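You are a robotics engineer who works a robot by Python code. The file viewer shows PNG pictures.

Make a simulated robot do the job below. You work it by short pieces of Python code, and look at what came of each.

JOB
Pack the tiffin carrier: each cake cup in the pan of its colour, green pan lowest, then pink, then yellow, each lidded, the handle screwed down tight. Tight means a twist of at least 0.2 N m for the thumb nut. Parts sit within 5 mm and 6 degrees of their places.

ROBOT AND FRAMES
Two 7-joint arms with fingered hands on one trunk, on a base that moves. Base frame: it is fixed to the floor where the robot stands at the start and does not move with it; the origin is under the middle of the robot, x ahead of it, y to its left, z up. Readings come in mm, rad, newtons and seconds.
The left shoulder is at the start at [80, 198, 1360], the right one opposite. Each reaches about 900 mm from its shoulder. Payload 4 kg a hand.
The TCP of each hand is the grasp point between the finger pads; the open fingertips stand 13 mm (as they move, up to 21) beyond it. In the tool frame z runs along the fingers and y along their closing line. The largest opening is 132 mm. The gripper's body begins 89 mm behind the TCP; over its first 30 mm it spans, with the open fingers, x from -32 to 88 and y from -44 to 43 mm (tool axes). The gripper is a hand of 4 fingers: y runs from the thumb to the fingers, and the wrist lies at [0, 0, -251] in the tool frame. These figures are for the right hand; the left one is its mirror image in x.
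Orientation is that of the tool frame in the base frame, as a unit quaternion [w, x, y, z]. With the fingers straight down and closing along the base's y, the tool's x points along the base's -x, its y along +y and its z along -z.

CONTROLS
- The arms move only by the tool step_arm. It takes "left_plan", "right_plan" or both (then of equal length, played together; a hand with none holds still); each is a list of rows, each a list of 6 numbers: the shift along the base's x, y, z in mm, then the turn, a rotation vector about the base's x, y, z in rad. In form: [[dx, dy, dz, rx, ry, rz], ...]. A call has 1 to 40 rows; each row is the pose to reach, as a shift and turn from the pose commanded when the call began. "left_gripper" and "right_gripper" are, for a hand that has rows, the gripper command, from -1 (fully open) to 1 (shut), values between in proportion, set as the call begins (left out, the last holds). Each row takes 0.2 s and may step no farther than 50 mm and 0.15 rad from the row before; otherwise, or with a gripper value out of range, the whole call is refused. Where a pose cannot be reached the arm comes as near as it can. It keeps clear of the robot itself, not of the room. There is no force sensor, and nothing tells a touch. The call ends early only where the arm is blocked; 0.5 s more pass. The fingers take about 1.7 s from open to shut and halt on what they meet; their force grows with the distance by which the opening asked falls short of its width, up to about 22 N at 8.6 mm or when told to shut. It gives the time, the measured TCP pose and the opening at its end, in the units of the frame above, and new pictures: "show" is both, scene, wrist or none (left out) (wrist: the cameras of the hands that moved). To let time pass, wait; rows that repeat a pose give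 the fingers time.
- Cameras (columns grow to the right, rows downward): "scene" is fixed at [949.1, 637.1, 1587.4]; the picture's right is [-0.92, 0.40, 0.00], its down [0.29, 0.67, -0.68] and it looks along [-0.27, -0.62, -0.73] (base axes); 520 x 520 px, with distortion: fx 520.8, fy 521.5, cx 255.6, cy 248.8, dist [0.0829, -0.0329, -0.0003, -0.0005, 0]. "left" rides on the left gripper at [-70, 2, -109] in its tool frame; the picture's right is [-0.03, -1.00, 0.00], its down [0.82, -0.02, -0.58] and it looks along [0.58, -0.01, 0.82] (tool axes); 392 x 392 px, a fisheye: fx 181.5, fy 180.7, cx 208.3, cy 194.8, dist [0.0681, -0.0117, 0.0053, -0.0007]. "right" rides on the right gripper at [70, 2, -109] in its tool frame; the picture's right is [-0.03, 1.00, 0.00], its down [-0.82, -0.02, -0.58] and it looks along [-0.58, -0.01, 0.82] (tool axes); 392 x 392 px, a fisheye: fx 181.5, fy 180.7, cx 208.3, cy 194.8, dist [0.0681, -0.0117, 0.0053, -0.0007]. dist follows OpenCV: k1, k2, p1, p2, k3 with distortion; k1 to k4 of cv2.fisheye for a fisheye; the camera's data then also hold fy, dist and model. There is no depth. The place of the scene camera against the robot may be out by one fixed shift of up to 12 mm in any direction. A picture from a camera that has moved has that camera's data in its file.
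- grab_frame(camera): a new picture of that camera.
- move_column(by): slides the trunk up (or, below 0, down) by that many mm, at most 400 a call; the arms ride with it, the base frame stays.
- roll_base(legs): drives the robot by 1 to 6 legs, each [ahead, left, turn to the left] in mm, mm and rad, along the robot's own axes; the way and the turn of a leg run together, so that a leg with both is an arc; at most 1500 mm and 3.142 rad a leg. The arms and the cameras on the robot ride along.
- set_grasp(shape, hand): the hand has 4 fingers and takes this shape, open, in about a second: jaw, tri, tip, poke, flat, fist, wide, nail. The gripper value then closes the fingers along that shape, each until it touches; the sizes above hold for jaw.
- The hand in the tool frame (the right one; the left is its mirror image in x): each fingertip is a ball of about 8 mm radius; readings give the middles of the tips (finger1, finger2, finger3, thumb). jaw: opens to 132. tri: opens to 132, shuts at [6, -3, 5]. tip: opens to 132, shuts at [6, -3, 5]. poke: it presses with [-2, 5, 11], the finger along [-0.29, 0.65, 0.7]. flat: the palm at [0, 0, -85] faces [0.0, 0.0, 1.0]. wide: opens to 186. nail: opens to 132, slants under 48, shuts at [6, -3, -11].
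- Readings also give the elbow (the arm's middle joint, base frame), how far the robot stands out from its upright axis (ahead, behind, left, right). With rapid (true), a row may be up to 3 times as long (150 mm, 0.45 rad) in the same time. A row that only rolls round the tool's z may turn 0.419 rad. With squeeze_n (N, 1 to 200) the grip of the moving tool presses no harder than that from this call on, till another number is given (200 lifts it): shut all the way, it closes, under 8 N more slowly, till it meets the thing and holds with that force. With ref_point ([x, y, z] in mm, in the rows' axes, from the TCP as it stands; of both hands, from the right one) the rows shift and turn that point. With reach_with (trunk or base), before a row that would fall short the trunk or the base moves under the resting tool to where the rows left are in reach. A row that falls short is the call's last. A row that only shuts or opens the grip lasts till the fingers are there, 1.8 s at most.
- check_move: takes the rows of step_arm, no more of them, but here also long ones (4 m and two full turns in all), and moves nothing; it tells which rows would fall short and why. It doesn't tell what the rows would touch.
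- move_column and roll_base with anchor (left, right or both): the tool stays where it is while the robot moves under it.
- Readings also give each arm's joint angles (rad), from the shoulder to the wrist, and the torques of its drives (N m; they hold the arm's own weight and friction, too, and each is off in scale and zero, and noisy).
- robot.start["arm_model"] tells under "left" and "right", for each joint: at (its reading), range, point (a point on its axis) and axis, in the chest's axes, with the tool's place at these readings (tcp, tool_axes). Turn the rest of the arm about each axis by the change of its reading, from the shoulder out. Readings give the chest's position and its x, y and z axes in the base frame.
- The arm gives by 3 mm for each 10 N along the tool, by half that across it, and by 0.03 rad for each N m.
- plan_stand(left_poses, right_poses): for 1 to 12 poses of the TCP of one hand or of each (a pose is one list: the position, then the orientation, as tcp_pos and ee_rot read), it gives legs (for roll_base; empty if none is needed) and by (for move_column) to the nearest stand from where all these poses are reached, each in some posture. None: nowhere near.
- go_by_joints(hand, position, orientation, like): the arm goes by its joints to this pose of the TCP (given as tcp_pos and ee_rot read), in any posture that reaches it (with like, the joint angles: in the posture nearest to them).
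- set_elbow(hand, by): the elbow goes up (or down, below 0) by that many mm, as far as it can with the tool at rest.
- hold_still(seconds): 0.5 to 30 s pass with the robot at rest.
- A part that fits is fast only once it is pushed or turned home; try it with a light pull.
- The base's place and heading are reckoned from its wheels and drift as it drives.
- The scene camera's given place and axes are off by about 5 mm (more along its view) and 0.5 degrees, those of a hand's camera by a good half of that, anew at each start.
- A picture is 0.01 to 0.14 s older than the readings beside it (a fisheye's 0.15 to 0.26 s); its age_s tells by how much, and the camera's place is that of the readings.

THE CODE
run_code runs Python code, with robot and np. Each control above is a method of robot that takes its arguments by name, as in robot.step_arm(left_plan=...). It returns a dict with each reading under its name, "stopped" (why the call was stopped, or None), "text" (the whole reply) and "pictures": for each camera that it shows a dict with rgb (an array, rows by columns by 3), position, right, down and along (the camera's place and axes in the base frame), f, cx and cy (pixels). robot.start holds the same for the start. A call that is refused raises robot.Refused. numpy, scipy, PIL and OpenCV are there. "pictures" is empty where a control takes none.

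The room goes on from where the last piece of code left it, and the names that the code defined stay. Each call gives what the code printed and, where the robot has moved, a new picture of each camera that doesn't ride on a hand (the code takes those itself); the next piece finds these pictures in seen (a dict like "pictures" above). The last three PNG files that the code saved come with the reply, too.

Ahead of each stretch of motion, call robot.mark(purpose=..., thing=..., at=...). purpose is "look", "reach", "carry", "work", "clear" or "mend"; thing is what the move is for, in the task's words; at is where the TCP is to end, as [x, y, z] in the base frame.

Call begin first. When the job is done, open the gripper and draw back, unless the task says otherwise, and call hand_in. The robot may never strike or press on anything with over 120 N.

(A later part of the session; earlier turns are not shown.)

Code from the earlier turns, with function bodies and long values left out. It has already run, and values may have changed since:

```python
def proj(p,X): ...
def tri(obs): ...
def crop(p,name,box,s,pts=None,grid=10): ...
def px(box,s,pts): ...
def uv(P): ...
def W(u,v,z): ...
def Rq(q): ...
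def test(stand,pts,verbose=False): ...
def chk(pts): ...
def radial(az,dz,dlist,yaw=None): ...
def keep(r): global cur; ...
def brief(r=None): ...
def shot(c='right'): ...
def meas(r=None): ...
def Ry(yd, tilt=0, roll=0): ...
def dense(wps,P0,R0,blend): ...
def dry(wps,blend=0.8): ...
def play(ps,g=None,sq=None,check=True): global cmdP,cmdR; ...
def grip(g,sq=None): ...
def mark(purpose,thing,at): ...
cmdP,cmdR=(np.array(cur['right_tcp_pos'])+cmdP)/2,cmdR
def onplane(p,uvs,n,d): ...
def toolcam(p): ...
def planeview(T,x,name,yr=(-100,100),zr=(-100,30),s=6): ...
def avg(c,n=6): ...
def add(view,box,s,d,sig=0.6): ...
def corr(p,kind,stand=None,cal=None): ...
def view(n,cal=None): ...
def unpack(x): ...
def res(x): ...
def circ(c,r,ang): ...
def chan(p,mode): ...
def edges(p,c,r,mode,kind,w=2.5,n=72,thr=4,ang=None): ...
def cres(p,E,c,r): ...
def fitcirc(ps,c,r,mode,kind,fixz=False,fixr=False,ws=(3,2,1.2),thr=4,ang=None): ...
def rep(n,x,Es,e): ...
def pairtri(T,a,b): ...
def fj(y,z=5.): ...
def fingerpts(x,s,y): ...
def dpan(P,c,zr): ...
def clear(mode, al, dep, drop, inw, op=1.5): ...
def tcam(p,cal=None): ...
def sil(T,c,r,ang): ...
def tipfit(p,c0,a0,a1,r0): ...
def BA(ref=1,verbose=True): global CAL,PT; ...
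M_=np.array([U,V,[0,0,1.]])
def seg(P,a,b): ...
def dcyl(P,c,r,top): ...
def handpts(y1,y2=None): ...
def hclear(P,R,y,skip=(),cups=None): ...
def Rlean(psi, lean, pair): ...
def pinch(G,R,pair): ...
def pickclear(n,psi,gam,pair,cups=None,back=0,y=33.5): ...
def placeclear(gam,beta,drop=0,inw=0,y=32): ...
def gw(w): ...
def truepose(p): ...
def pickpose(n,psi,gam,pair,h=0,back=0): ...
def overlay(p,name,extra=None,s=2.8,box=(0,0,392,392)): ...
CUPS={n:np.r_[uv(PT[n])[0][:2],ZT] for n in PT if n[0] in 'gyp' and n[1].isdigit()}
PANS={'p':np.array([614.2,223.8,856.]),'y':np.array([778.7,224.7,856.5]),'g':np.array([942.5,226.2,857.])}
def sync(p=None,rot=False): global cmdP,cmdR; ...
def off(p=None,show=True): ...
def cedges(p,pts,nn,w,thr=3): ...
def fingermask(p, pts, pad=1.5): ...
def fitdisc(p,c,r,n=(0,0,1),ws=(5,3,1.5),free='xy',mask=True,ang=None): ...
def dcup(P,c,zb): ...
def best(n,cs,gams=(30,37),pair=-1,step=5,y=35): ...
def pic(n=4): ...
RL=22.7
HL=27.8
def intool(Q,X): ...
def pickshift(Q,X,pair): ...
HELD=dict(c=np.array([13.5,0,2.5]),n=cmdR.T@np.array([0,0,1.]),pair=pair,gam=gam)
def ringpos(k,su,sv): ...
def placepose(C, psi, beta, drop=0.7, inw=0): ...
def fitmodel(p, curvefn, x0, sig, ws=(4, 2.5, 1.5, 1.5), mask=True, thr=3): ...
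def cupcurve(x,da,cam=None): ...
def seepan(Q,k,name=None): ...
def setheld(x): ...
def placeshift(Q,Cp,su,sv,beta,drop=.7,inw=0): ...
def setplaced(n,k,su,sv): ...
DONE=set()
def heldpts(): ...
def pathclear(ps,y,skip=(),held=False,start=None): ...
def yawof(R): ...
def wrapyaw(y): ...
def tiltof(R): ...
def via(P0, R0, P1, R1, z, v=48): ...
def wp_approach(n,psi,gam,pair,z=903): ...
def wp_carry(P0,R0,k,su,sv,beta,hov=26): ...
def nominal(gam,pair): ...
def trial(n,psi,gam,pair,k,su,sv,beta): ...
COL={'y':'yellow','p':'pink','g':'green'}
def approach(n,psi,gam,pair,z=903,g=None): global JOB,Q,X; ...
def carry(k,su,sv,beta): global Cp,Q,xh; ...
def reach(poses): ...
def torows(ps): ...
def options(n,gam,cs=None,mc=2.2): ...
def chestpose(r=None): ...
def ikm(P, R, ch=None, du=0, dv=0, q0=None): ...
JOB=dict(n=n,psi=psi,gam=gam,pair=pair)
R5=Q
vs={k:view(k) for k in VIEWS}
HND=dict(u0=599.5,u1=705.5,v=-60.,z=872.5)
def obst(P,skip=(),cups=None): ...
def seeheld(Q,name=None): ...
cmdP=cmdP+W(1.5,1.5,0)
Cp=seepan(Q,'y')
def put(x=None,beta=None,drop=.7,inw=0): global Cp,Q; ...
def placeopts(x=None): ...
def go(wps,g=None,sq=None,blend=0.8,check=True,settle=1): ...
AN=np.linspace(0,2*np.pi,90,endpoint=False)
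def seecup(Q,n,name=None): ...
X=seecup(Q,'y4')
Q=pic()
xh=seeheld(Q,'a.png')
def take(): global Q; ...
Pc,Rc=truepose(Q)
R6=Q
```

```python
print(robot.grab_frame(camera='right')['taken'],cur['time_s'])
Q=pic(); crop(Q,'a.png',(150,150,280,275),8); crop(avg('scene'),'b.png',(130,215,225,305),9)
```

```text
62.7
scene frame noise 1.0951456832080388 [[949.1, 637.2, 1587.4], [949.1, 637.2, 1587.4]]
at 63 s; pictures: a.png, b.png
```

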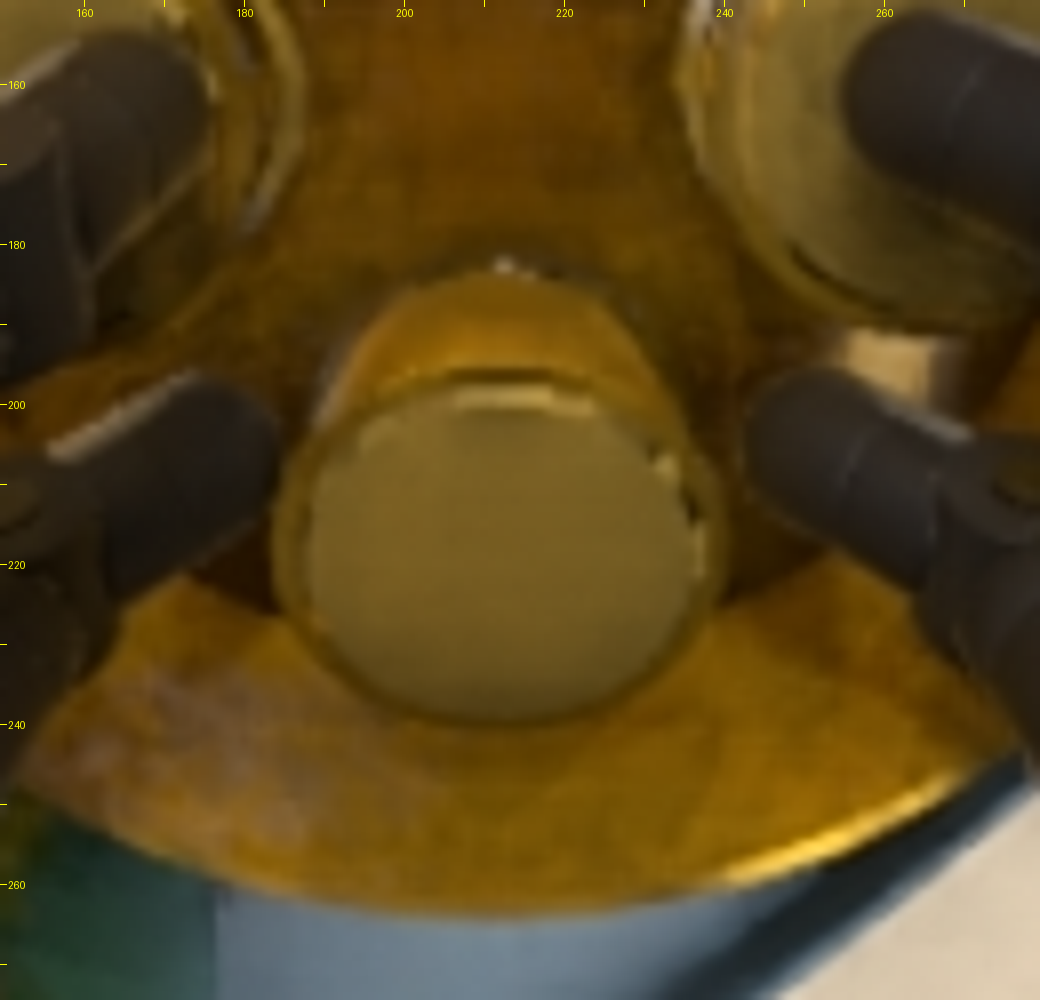

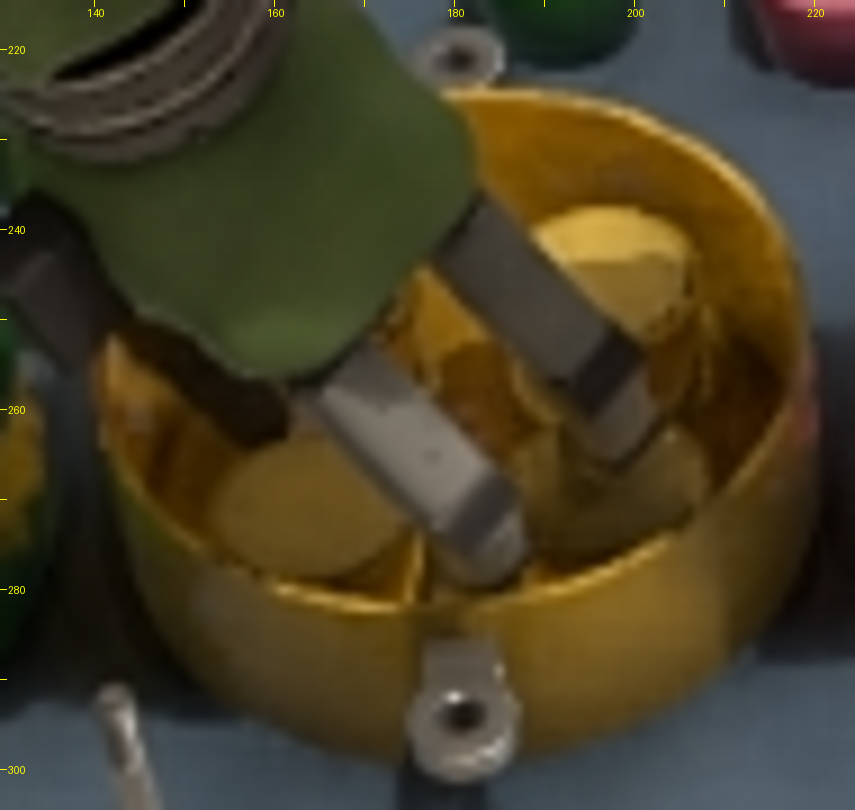

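```python
T=tcam(Q); Pc,Rc=truepose(Q)
x,k,e,cv=fitmodel(T,cupcurve,[-27,-1,-2,-8],[5,3,5,15],ws=(5,3,2,1.5)); print(x,k,e)
t=np.radians(x[3]); nn=Rc@np.array([-np.sin(t),0,-np.cos(t)]); L=Rc@x[:3]+Pc; Cp=seepan(Q,'y'); print('axis',uv(nn),'lip',uv(L),'foot',uv(L-HL*nn),'ring',uv(Cp+W(30.3,30.3,-46.8)))
vq=corr(Q,'hand'); a=np.linspace(0,6.28,60)
crop(Q,'a.png',(150,150,280,275),8,np.r_[cv,proj(vq,circ(np.r_[(Cp+W(30.3,30.3,0))[:2],811],21,a))])
crop(R5,'b.png',(15,25,105,125),10)
```

```text
[-28.96  -1.57  -0.34   0.29] 78 0.22
  pan y [779.4 225.7 858. ] map [778.7 224.7 856.5] 83 0.12
axis [[0.21 0.21 0.95]] lip [[811.26 257.26 840.18]] foot [[805.32 251.37 813.67]] ring [[809.69 256.04 811.24]]
at 63 s; pictures: a.png, b.png
```

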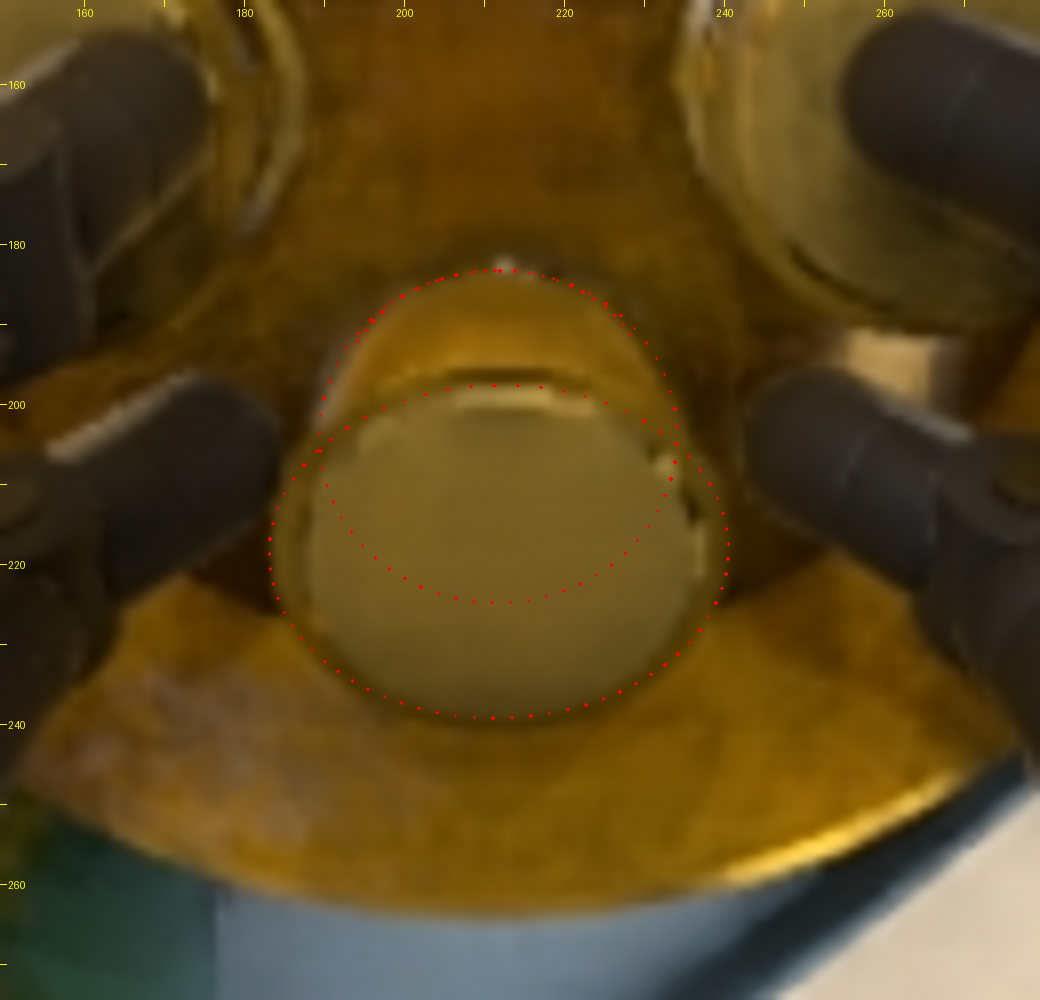

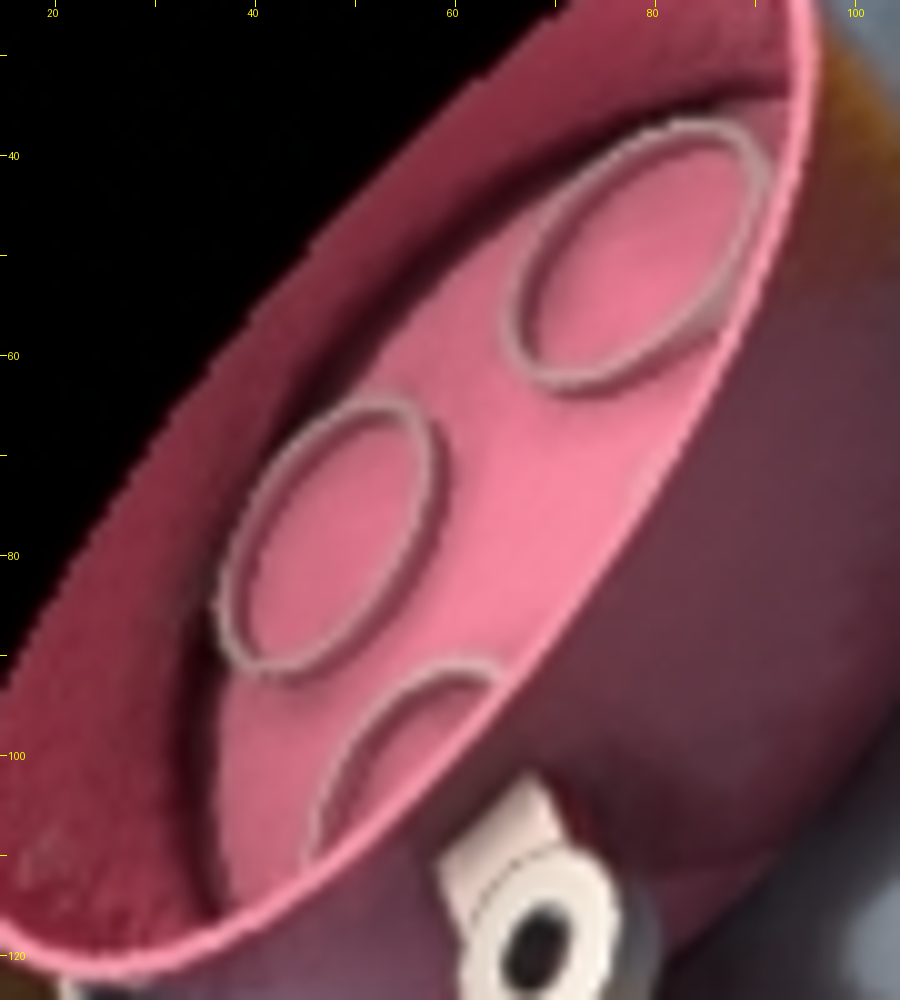

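```python
e=W(.7071,.7071,0); ty=cmdR[:,1]
mark('mend','yellow cake cup',cmdP+7*e)
go([(cmdP+2.5*e-1.3*ty+[0,0,-.5],None,6)],blend=.2,settle=0)
grip(gw(36),4); print(cur['right_fingertips'])
Q=pic(); T=tcam(Q); x,k,er,cv=fitmodel(T,cupcurve,[-26,0,0,-5],[4,2,3,10],ws=(5,3,2,1.5)); print(x,k,er); crop(Q,'a.png',(150,150,280,275),6,cv)
```

```text
[[17.8, 20.2, 3.4], [-17.6, 27.2, 4.2], [-17.8, -27.0, 4.9], [18.0, -23.2, 3.8]]
[-31.63  -0.64   6.32  -9.34] 72 0.42
at 64 s; pictures: scene, a.png
```

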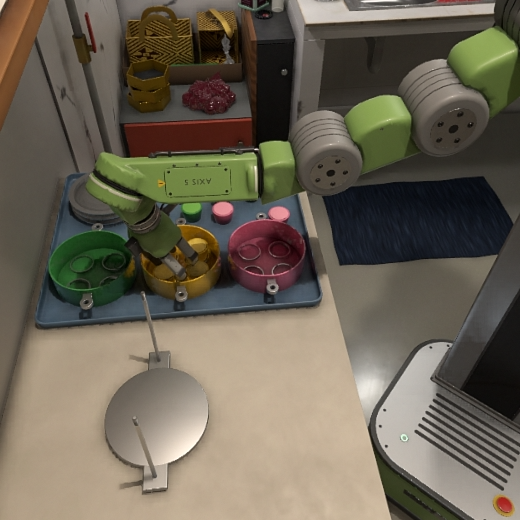

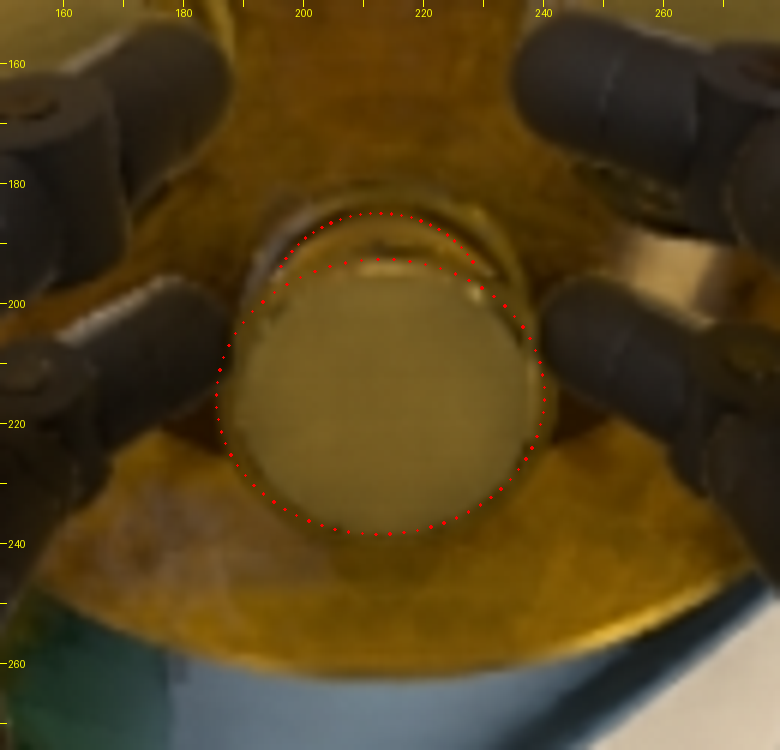

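```python
mark('clear','yellow cake cup',cmdP+[0,0,50])
play([(cmdP,cmdR)]*3,gw(47),200,False); print(cur['right_fingertips'])
Q=pic(); T=tcam(Q); Pc,Rc=truepose(Q); Cp=seepan(Q,'y')
CUPS['y2']=uv(Cp+W(30.3,30.3,-47.8))[0]; Xc=seecup(Q,'y2','a.png'); print((uv(Xc)[0]-CUPS['y2']).round(1)); setplaced('y2','y',1,1)
for k_,su,sv,pr in (('p',1,1,1),):
    nominal(39,pr); P,R=placepose(ringpos(k_,su,sv),45,21); print(ikm(P,R),ikm(P+[0,0,62],R))
```

```text
[[18.7, 33.8, 5.1], [-17.7, 31.8, 4.4], [-18.1, -31.7, 6.3], [17.9, -32.2, 4.7]]
  pan y [779.2 225.9 858.6] map [778.7 224.7 856.5] 82 0.13
  cup y2 [808.6 255.1 838.5] free z -0.1 n 70 res 0.64 map [809.5 256.2]
[-0.9 -1.1 27.8]
X14 j3 X52 j3
at 66 s; pictures: scene, a.png
```

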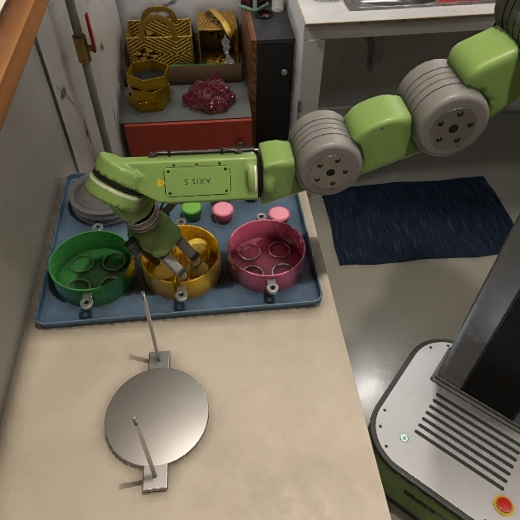

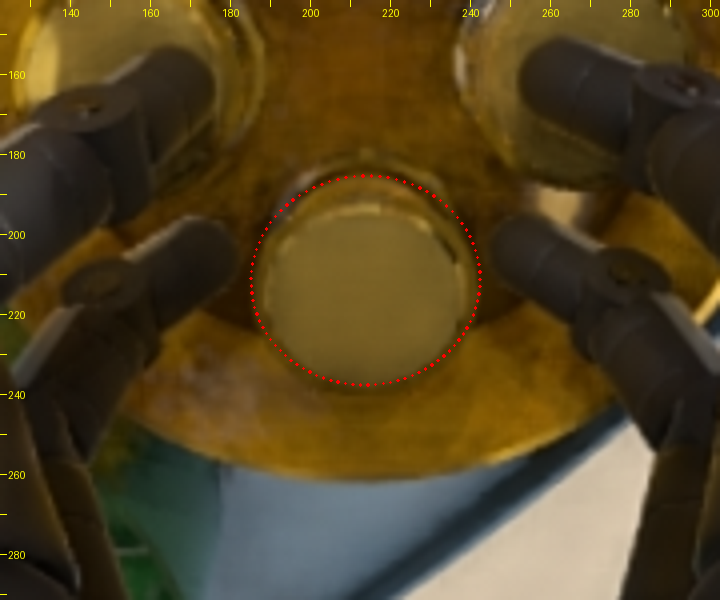

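```python
def seeheld(Q,name=None):
    h=HELD; t0=np.degrees(np.arctan2(-h['n'][0],-h['n'][2])); T=tcam(Q)
    if t0>-22: x,k,e,cv=fitmodel(T,cupcurve,np.r_[h['c'],t0-1.5*np.sign(t0)],[2,.6,1,4])
    else: x,k,e,cv=fitmodel(T,lambda x,da:cupcurve(x,da)[:70],np.r_[h['c'],t0+1],[2,.6,1.5,.3])
    print('  held',x.round(1),'was',h['c'].round(1),round(t0,1),k,e)
    if name: m=cv.mean(0).astype(int); crop(Q,name,(m[0]-70,m[1]-60,m[0]+70,m[1]+60),6,cv)
    return x
trial('p4',62,12,-1,'p',-1,1,11)
approach('p4',62,12,-1)
S5=avg('scene'); sc=corr(S5,'scene'); crop(S5,'b.png',(130,215,225,305),9,proj(sc,np.concatenate([circ(W(*CUPS[m][:2],CUPS[m][2]+HL),RL,AN[::3]) for m in DONE])))
cs={k:v for k,v in CUPS.items() if k!='p4'}
for gam in (8,14,20,24,28): print(gam,[(float(a[0]),a[1],b) for a,b in sorted([(pickclear('p2',psi,gam,-1,cs,0,34.5),psi) for psi in range(-180,180,3)],reverse=True)[:4]])
```

```text
p4 62 12 -1 | every row is in reach | rows 10 17 | pick 14.5 appr (4.1, 'pany', 0) carry [(4.7, 'panp', 16), (5.2, 'panp', 16)] open (np.float64(2.9), 'panp')
t 69.0 stop None uvz [571.   96.4 857.2] yaw 62.0 zax [-0.1  -0.18 -0.98] w 48.4 chest 1307.2 q [ 1.2  -0.48  1.12  1.23  1.99  2.43 -0.89]
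  true-cmd uvz [ 2.7 -1.1 -0.4] mrad [1. 2. 0.] reading-cmd [ 2.  -1.3 -0.7]
  cup p4 [578.  113.1 834.7] free z 0.3 n 77 res 0.25 map [576.8 112.3]
  shift [ -1.5   1.9 -19.5]
scene frame noise 1.0950384587407072 [[949.1, 637.2, 1587.4], [949.1, 637.2, 1587.4]]
8 [(1.9, 'handle', 120), (0.6, 'g1', -84), (0.4, 'handle', 117), (-0.1, 'handle', 123)]
14 [(2.2, 'handle', 120), (2.2, 'handle', 117), (1.1, 'g1', -84), (0.8, 'g3', -81)]
20 [(3.0, 'g3', -81), (1.4, 'handle', -84), (1.2, 'g3', -78), (1.1, 'handle', 120)]
24 [(2.9, 'g1', -78), (1.8, 'g1', -75), (0.9, 'g3', -72), (0.5, 'g3', -69)]
28 [(2.3, 'handle', -72), (1.2, 'handle', -75), (0.7, 'handle', -69), (-0.6, 'handle', 123)]
at 69 s; pictures: scene, a.png, b.png
```

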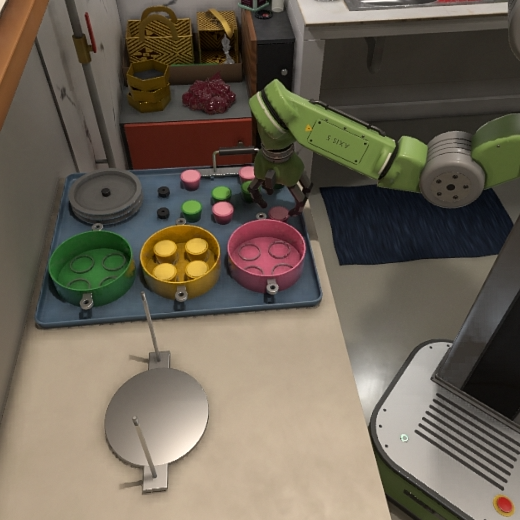

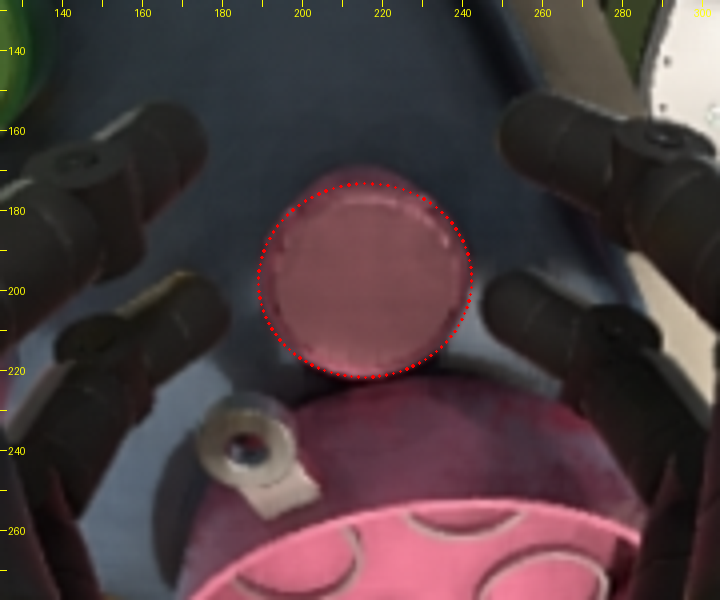

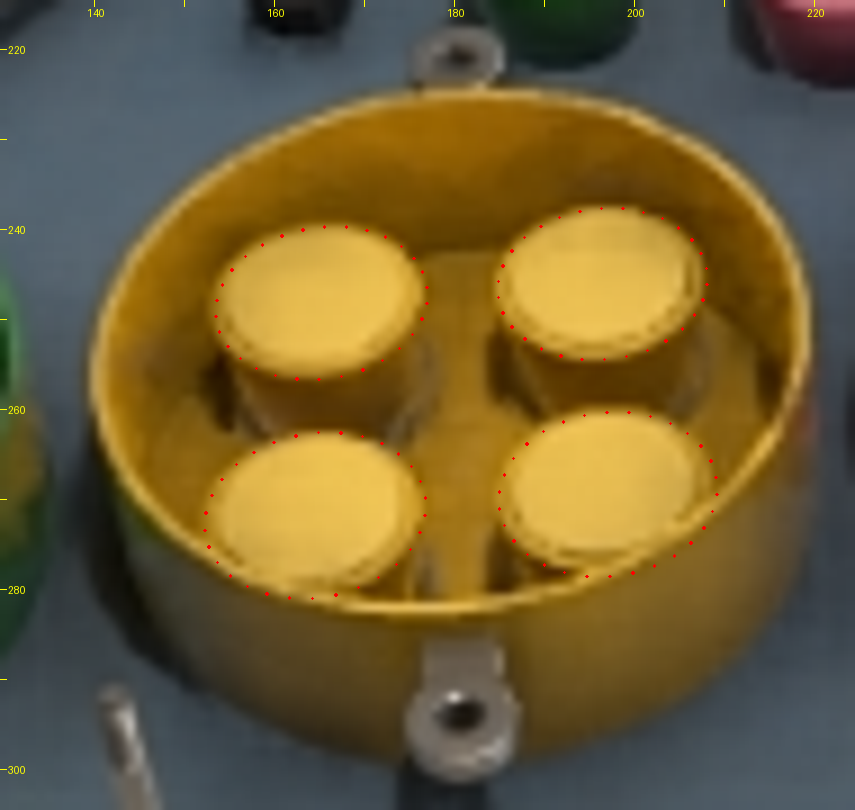

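```python
take(); carry('p',-1,1,11); placeopts()
```

```text
dz seen -19.5 by command -20.0
  cup p4 [577.2 112.2 833.4] free z -2.4 n 82 res 0.26 map [576.8 112.3]
  in tool [-15.6  -1.5   0.2] nominal [-16.8   0.    0. ] [[18.1, 36.6, 5.8], [-18.4, 35.1, 5.1], [-17.5, -36.6, 6.4], [17.9, -36.1, 5.5]]
  grip 37.7 [[18.0, 25.6, 5.4], [-18.1, 28.9, 5.8], [-19.0, -28.9, 4.7], [17.9, -25.9, 4.7]]
t 75.2 stop None uvz [598.1 239.1 866.1] yaw 135.0 zax [ 0.01 -0.01 -1.  ] w 36.2 chest 1307.2 q [ 0.92 -0.66  1.32  1.21  2.26  2.35 -1.76]
   [[17.8, 25.5, 5.1], [-18.0, 26.8, 5.8], [-17.7, -27.0, 5.2], [17.9, -25.9, 4.7]]
  true-cmd uvz [-0.3  1.2 -1.9] mrad [-1.  1. -0.] reading-cmd [-1.6  0.8 -0.7]
  held [-17.2   0.2   1.3 -18.5] was [-16.8   0.    0. ] -12.0 63 0.34
  pan p [614.8 225.4 857.1] map [614.2 223.8 856. ] 90 0.15
  beta 18 [(1, 5.6, 69.5), (2.5, 5.9, 69.9)]
  beta 20 [(1, 6.6, 68.2), (2.5, 6.9, 68.6)]
  beta 22 [(1, 7.6, 66.8), (2.5, 7.9, 67.2)]
  beta 24 [(1, 8.5, 65.5), (2.5, 8.8, 65.9)]
at 75 s; pictures: scene, a.png, b.png
```

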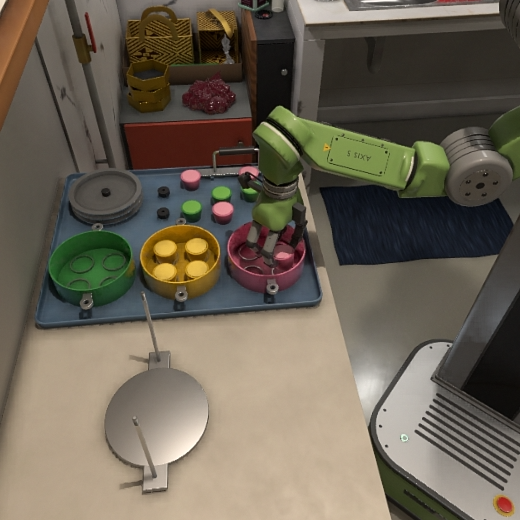

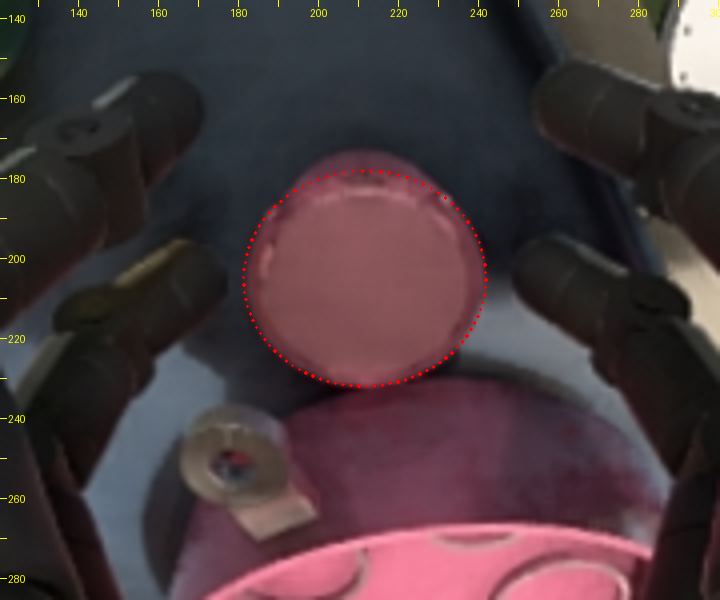

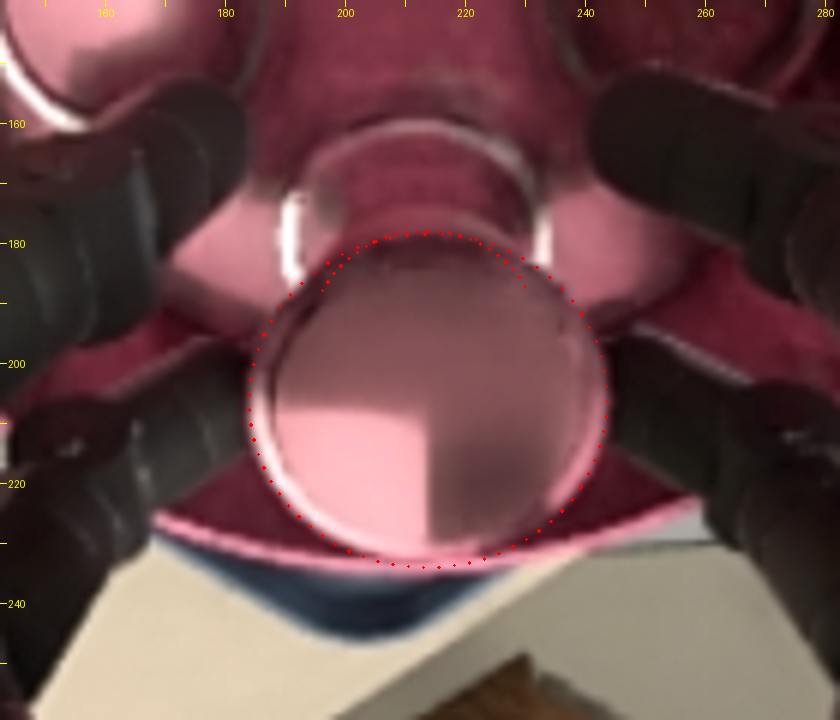

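```python
T=tcam(Q)
for t in (-10,-12,-14): print(t,proj(T,cupcurve(np.array([-17.2,.2,1.3,t]),0)[70:])[:,1].min().round(1))
def zfix(): Cp[2]=(Cp[2]+2*(PANS[JOB['k']][2]+(truepose(Q)[0]-cmdP)[2]*.7))/3
zfix(); put([-17.2,.2,1.3,-12.5],11,.5,-.5)
for a in (('p2',-81,21,-1,'p',1,-1,17),): trial(*a)
```

```text
-10 174.2
-12 175.1
-14 175.9
  shift [  0.9   0.7 -23.4] clear (np.float64(2.6), 'panp')
   [[17.8, 25.5, 5.1], [-18.0, 26.8, 5.8], [-17.7, -27.0, 5.2], [17.9, -25.9, 4.7]]
  open [[18.1, 31.9, 5.2], [-18.2, 29.4, 5.1], [-18.3, -28.7, 4.2], [18.2, -32.8, 5.4]]
  open [[18.1, 31.9, 5.2], [-18.5, 32.2, 4.6], [-18.3, -31.7, 4.1], [18.2, -32.8, 5.4]]
  pan p [614.6 224.6 858.6] map [614.2 223.8 856. ] 84 0.14
  cup p4 [585.3 255.  840. ] free z 0.5 n 78 res 0.16 map [584.3 254.9]
  off ring [ 1.   0.1 28.2]
p2 -81 21 -1 | every row is in reach | rows 32 13 | pick 2.5 appr (4.4, 'p4', 0) carry [(1.1, 'held:handle', 1), (5.7, 'handle', 0)] open (np.float64(4.0), 'panp')
at 78 s; pictures: scene, c.png
```

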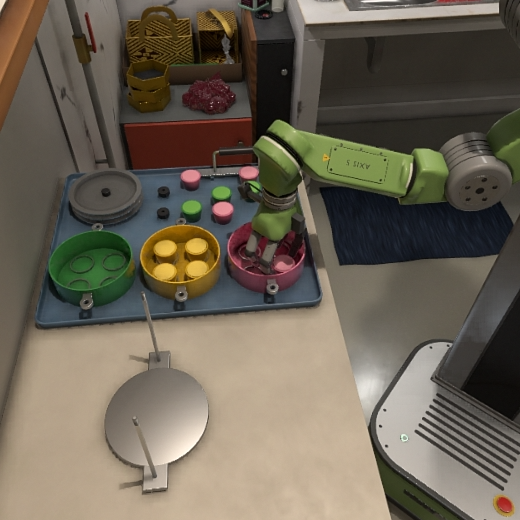

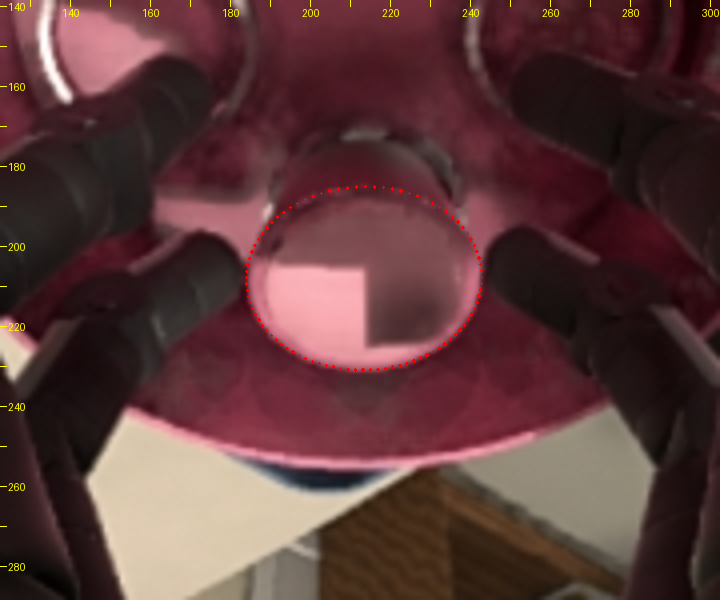

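```python
v6=corr(R6,'hand'); v5=corr(R5,'hand')
p6=lambda x,y:px((0,0),2.8,[(x,y)])[0]
for nm,ob in (('foot far',[(v6,p6(604,310)),(v5,px((123,132),5,[(612,497)])[0])]),('foot near',[(v6,p6(802,218)),(v5,p6(455,780))]),('grip far',[(v6,p6(647,196)),(v5,px((123,132),5,[(607,652)])[0]),(vs['S'],px((150,135),8,[(555,135)])[0])]),('hole far',[(v6,p6(508,361)),(vs['R0'],px((195,135),9,[(147,805)])[0])]),('hole near',[(v6,p6(861,192)),(vs['R0'],px((195,135),9,[(400,184)])[0])])):
    X_,e_=tri(ob); print(nm,uv(X_)[0].round(1),e_)
H,r_=handpts(34.5)
for psi,gam in ((-81,21),(-79,23),(-77,25),(-74,27)):
    P,R=pickpose('p2',psi,gam,1); D={}
    for h in (0,6,14,25,45,70):
        for k,v in obst((H@R.T+P+[0,0,h])@M_.T).items(): D[k]=min(D.get(k,99),round(float((v-r_).min()),1))
    print(psi,gam,{k:v for k,v in D.items() if v<10},ikm(P,R),ikm(P+[0,0,62],R))
```

```text
foot far [705.2 -60.2 816.9] [array([0.9, 0.8]), array([1. , 0.8])]
foot near [593.7 -66.1 807.2] [array([0.9, 0.7]), array([1. , 0.7])]
grip far [691.3 -61.4 870.9] [array([0.8, 0.5]), array([-0.3,  1.6]), array([-0.5,  0.2])]
hole far [746.7 -61.1 816.9] [array([0.6, 0.3]), array([-0.2,  0.1])]
hole near [559.7 -63.4 816.2] [array([1.1, 0.6]), array([-0.9,  0.1])]
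-81 21 {'g1': 3.1, 'g3': 3.5, 'p2': 3.5, 'handle': 3.1} 0.26 j1 0.26 j1
-79 23 {'g1': 2.9, 'g3': 3.3, 'p2': 3.5, 'handle': 3.0} 0.26 j1 0.26 j1
-77 25 {'g1': 2.9, 'g3': 3.3, 'p2': 3.5, 'handle': 2.8} 0.25 j1 0.23 j6
-74 27 {'g1': 3.0, 'g3': 3.3, 'p2': 3.5, 'handle': 3.0} 0.25 j1 0.20 j6
at 78 s; pictures: none, as the robot has not moved
```

```python
HND.update(v=-61.,z=872.)
def take(w=55):
    global Q
    n,pair=JOB['n'],JOB['pair']; d=pickshift(Q,X,pair); exp=(pickpose(n,JOB['psi'],JOB['gam'],pair)[0]-cmdP)[2]; print('  dz seen',d[2].round(1),'by command',exp.round(1))
    assert np.hypot(d[0],d[1])<7 and abs(d[2]-exp)<4,d
    d[2]=(d[2]+exp)/2
    tgt=cmdP+d; go([(tgt+[0,0,16.5],None,7),(tgt,None,9)],g=gw(w),sq=200,blend=.4,settle=0)
    Q=pic(); X2=seecup(Q,n,'a.png'); t=intool(Q,X2); nominal(JOB['gam'],pair); print('  in tool',t.round(1),'nominal',HELD['c'].round(1),cur['right_fingertips'])
    assert np.linalg.norm(t-HELD['c'])<4
    grip(gw(36),6); print('  grip',cur['right_gripper_width'],cur['right_fingertips']); tp=np.array(cur['right_fingertips']); used=tp[[0,3]] if pair>0 else tp[[1,2]]
    assert 52.5<used[0,1]-used[1,1]<62
def wp_carry(P0,R0,k,su,sv,beta,hov=26,drift=(0,0)):
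    psi=np.degrees(np.arctan2(sv,su)); P,R=placepose(ringpos(k,su,sv),psi,beta); z=P[2]+64; dr=W(*drift,0); P1=np.r_[(P0+dr)[:2],z]
    return [(P0+[0,0,30]+dr*.45,R0,22),(P1,R0,35)]+via(P1,R0,P,R,z)+[(P+[0,0,hov],R,22)],(P,R)
def carry(k,su,sv,beta,drift=(0,0)):
    global Q,Cp,xh
    JOB.update(k=k,su=su,sv=sv,beta=beta); w,(P,R)=wp_carry(cmdP,cmdR,k,su,sv,beta,drift=drift); c=pathclear(dense(w,cmdP,cmdR,.8),29,(JOB['n'],),True); print('  path',c); assert c[0][0]>1,c
    mark('carry',COL[k]+' cake cup',P); go(w); brief(); print('  ',cur['right_fingertips']); Q=pic(); off(Q); xh=seeheld(Q,'b.png'); Cp=seepan(Q,k)
trial('p2',-79,23,1,'p',1,-1,17)
approach('p2',-79,23,1,z=912); overlay(corr(Q,'hand'),'b.png')
```

```text
p2 -79 23 1 | every row is in reach | rows 10 13 | pick 2.3 appr (4.4, 'p4', 0) carry [(2.2, 'held:handle', 1), (5.3, 'panp', 12)] open (np.float64(3.6), 'panp')
t 81.7 stop None uvz [625.3 -14.4 860.2] yaw 101.0 zax [-0.07  0.38 -0.92] w 48.7 chest 1308.6 q [ 1.61  0.39  0.81  0.39  2.42  2.46 -1.9 ]
  true-cmd uvz [-0.4 -0.4  0.1] mrad [-2. -1. -1.] reading-cmd [ 0.1  0.8 -0.7]
  cup p2 [627.6 -23.2 829.9] free z -5.8 n 50 res 0.24 map [628.  -29.5]
  shift [ -0.    6.7 -24.8]
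at 82 s; pictures: scene, a.png, b.png
```

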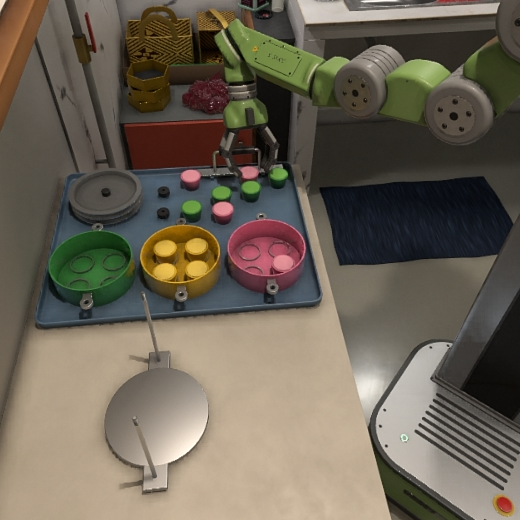

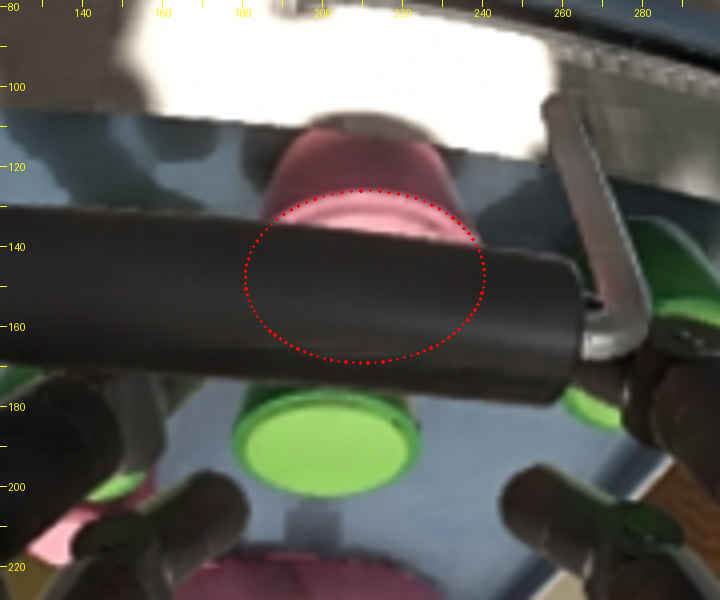

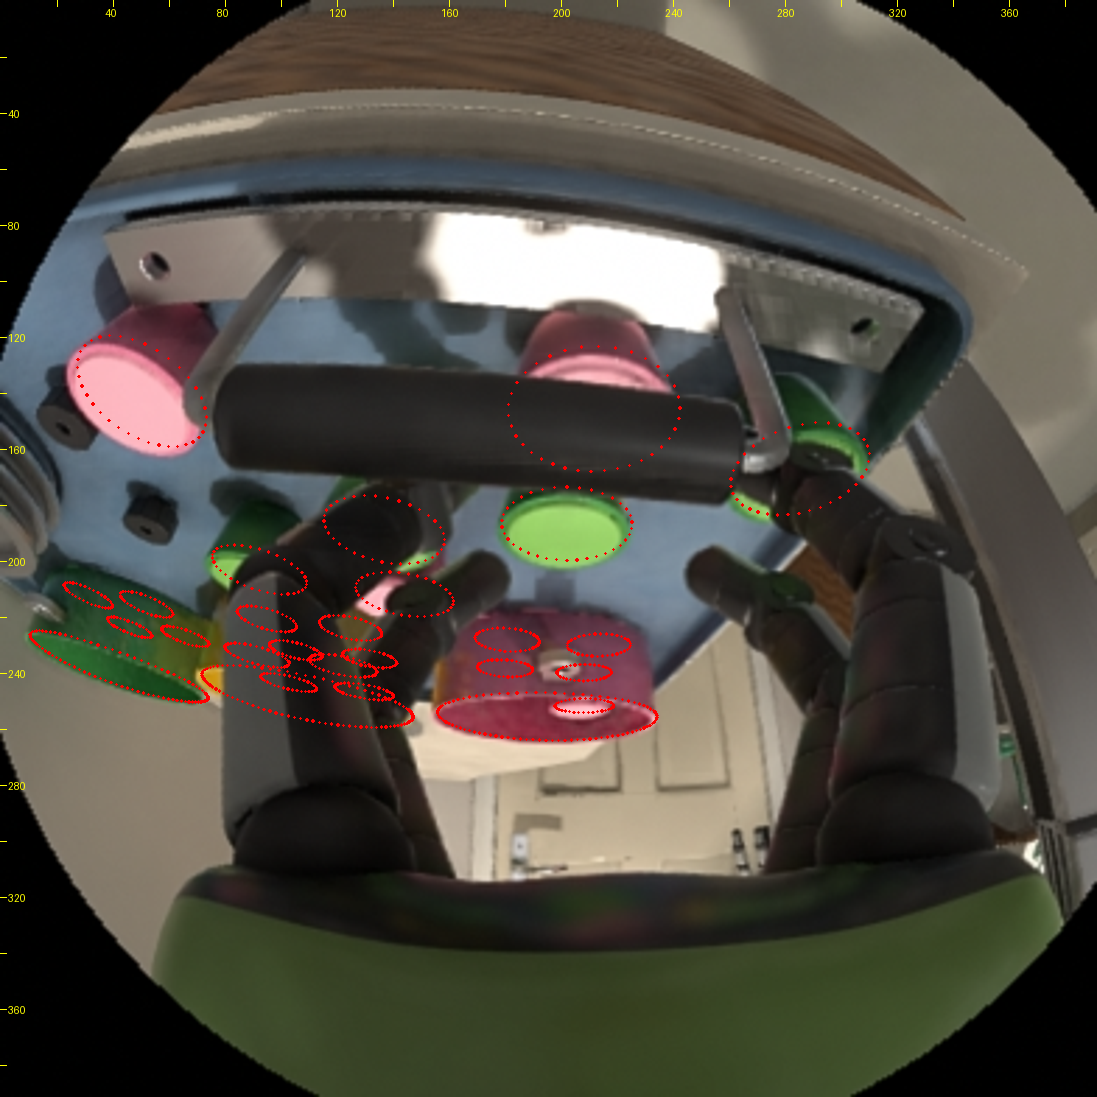

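```python
R7=Q; vq=corr(Q,'hand')
for m in ('g3','p1'):
    x,k,e,cv=fitdisc(vq,W(*CUPS[m][:2],834.6),RL,free='xy',ws=(4,2,1.5)); x2=fitdisc(vq,x[:3],RL,free='xyz',ws=(2,1.5))[0]; print(m,(uv(x[:3])[0,:2]-CUPS[m][:2]).round(1),k,e,(uv(x2[:3])[0]-[*CUPS[m][:2],834.6]).round(1))
E=px((120,79),4,[(270,220),(300,202),(335,192),(368,190),(405,196),(440,208),(470,228),(481,241)])
E=px((0,0),1,[(0,0)])
crop(Q,'a.png',(175,100,250,150),12,proj(vq,circ(W(628,-29.5,834.6),RL,AN)))
```

```text
g3 [0.3 4.2] 81 0.26 [0.4 3.7 0.4]
p1 [6.1 3.5] 83 0.36 [2.3 1.  2.5]
at 82 s; pictures: a.png
```

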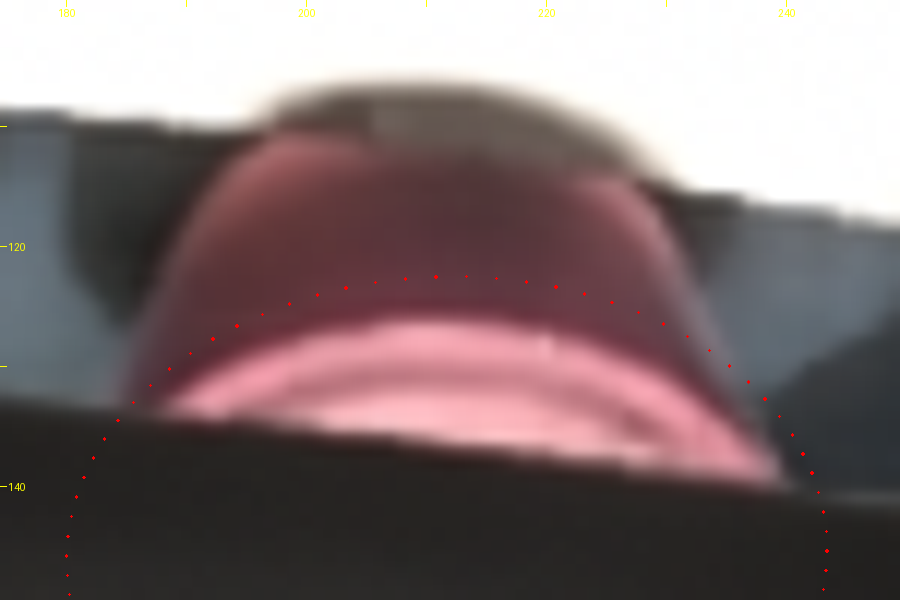

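```python
X=W(628.7,-27.7,835.4); d=pickshift(Q,X,1); d[2]=-19.6; print(uv(d))
tgt=cmdP+d; go([(tgt+[0,0,16.5],None,7),(tgt,None,8)],g=gw(53),sq=200,blend=.4,settle=0)
Q=pic(); off(Q); print(cur['right_fingertips']); nominal(23,1); T=tcam(Q)
crop(Q,'a.png',(110,80,320,240),5,proj(T,cupcurve(np.r_[HELD['c'],23],0)))
```

```text
[[  1.1    2.18 -19.6 ]]
  true-cmd uvz [1.5 0.5 0. ] mrad [-0. -0.  0.] reading-cmd [1.  0.7 0.4]
[[18.2, 34.2, 5.5], [-17.1, 34.7, 5.5], [-18.0, -33.5, 5.6], [18.4, -33.8, 4.9]]
at 83 s; pictures: scene, a.png
```

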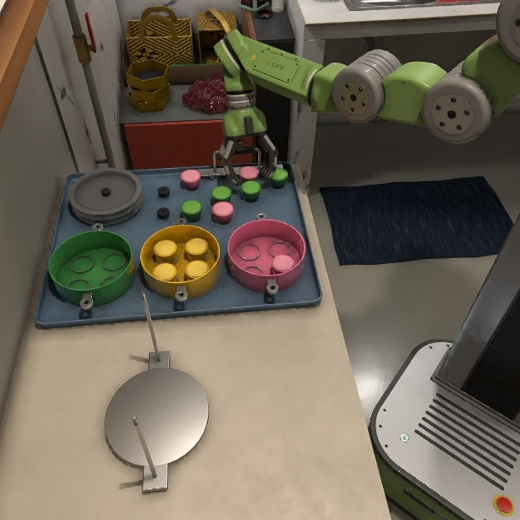

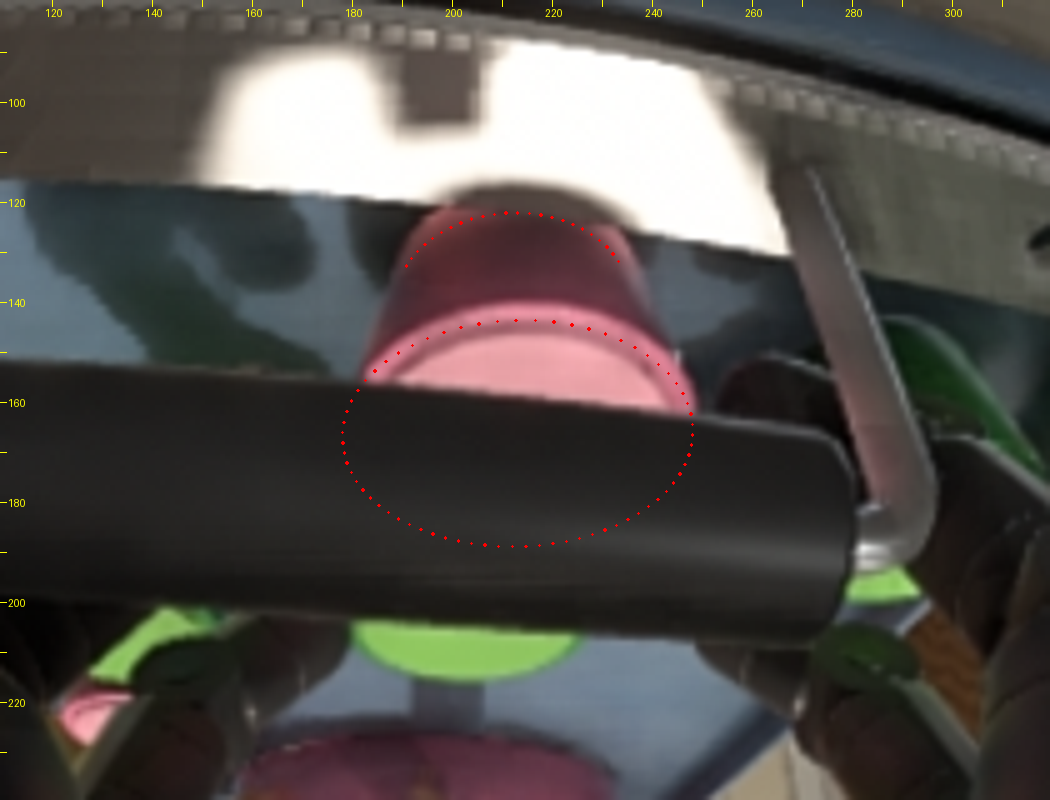

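```python
grip(gw(36),6); print(cur['right_fingertips']); tp=np.array(cur['right_fingertips']); assert 52<tp[0,1]-tp[3,1]<62
HELD['c']=HELD['c']+[2.5,0,-.7]
carry('p',1,-1,16,drift=(0,14)); placeopts()
```

```text
[[17.9, 28.1, 4.7], [-17.9, 22.7, 4.1], [-17.8, -20.5, 3.1], [17.9, -26.2, 5.0]]
  path [(6.2, 'handle', 0), (7.1, 'held:g3', 0), (7.5, 'held:g3', 1)]
t 87.4 stop None uvz [625.9 212.9 868.7] yaw 135.1 zax [-0.08  0.09 -0.99] w 38.5 chest 1305.5 q [ 1.04 -0.45  1.4   0.84  2.29  2.43 -1.92]
   [[17.9, 28.8, 6.5], [-17.7, 27.1, 5.1], [-17.9, -23.9, 5.2], [17.9, -26.2, 5.0]]
  true-cmd uvz [ 0.8 -1.9  0.6] mrad [ 5. -5.  3.] reading-cmd [ 0.2  0.6 -0.6]
  held [17.5  0.7 -2.2 24.6] was [18.3  0.  -0.4] 23.0 57 0.32
  pan p [615.2 224.1 857.5] map [614.2 223.8 856. ] 69 0.13
  beta 18 [(1, 3.9, 19.9), (2.5, 4.3, 20.1)]
  beta 20 [(1, 4.9, 19.1), (2.5, 5.3, 19.2)]
  beta 22 [(1, 5.9, 18.4), (2.5, 6.3, 18.4)]
  beta 24 [(1, 6.9, 17.7), (2.5, 7.2, 17.7)]
at 87 s; pictures: scene, b.png
```

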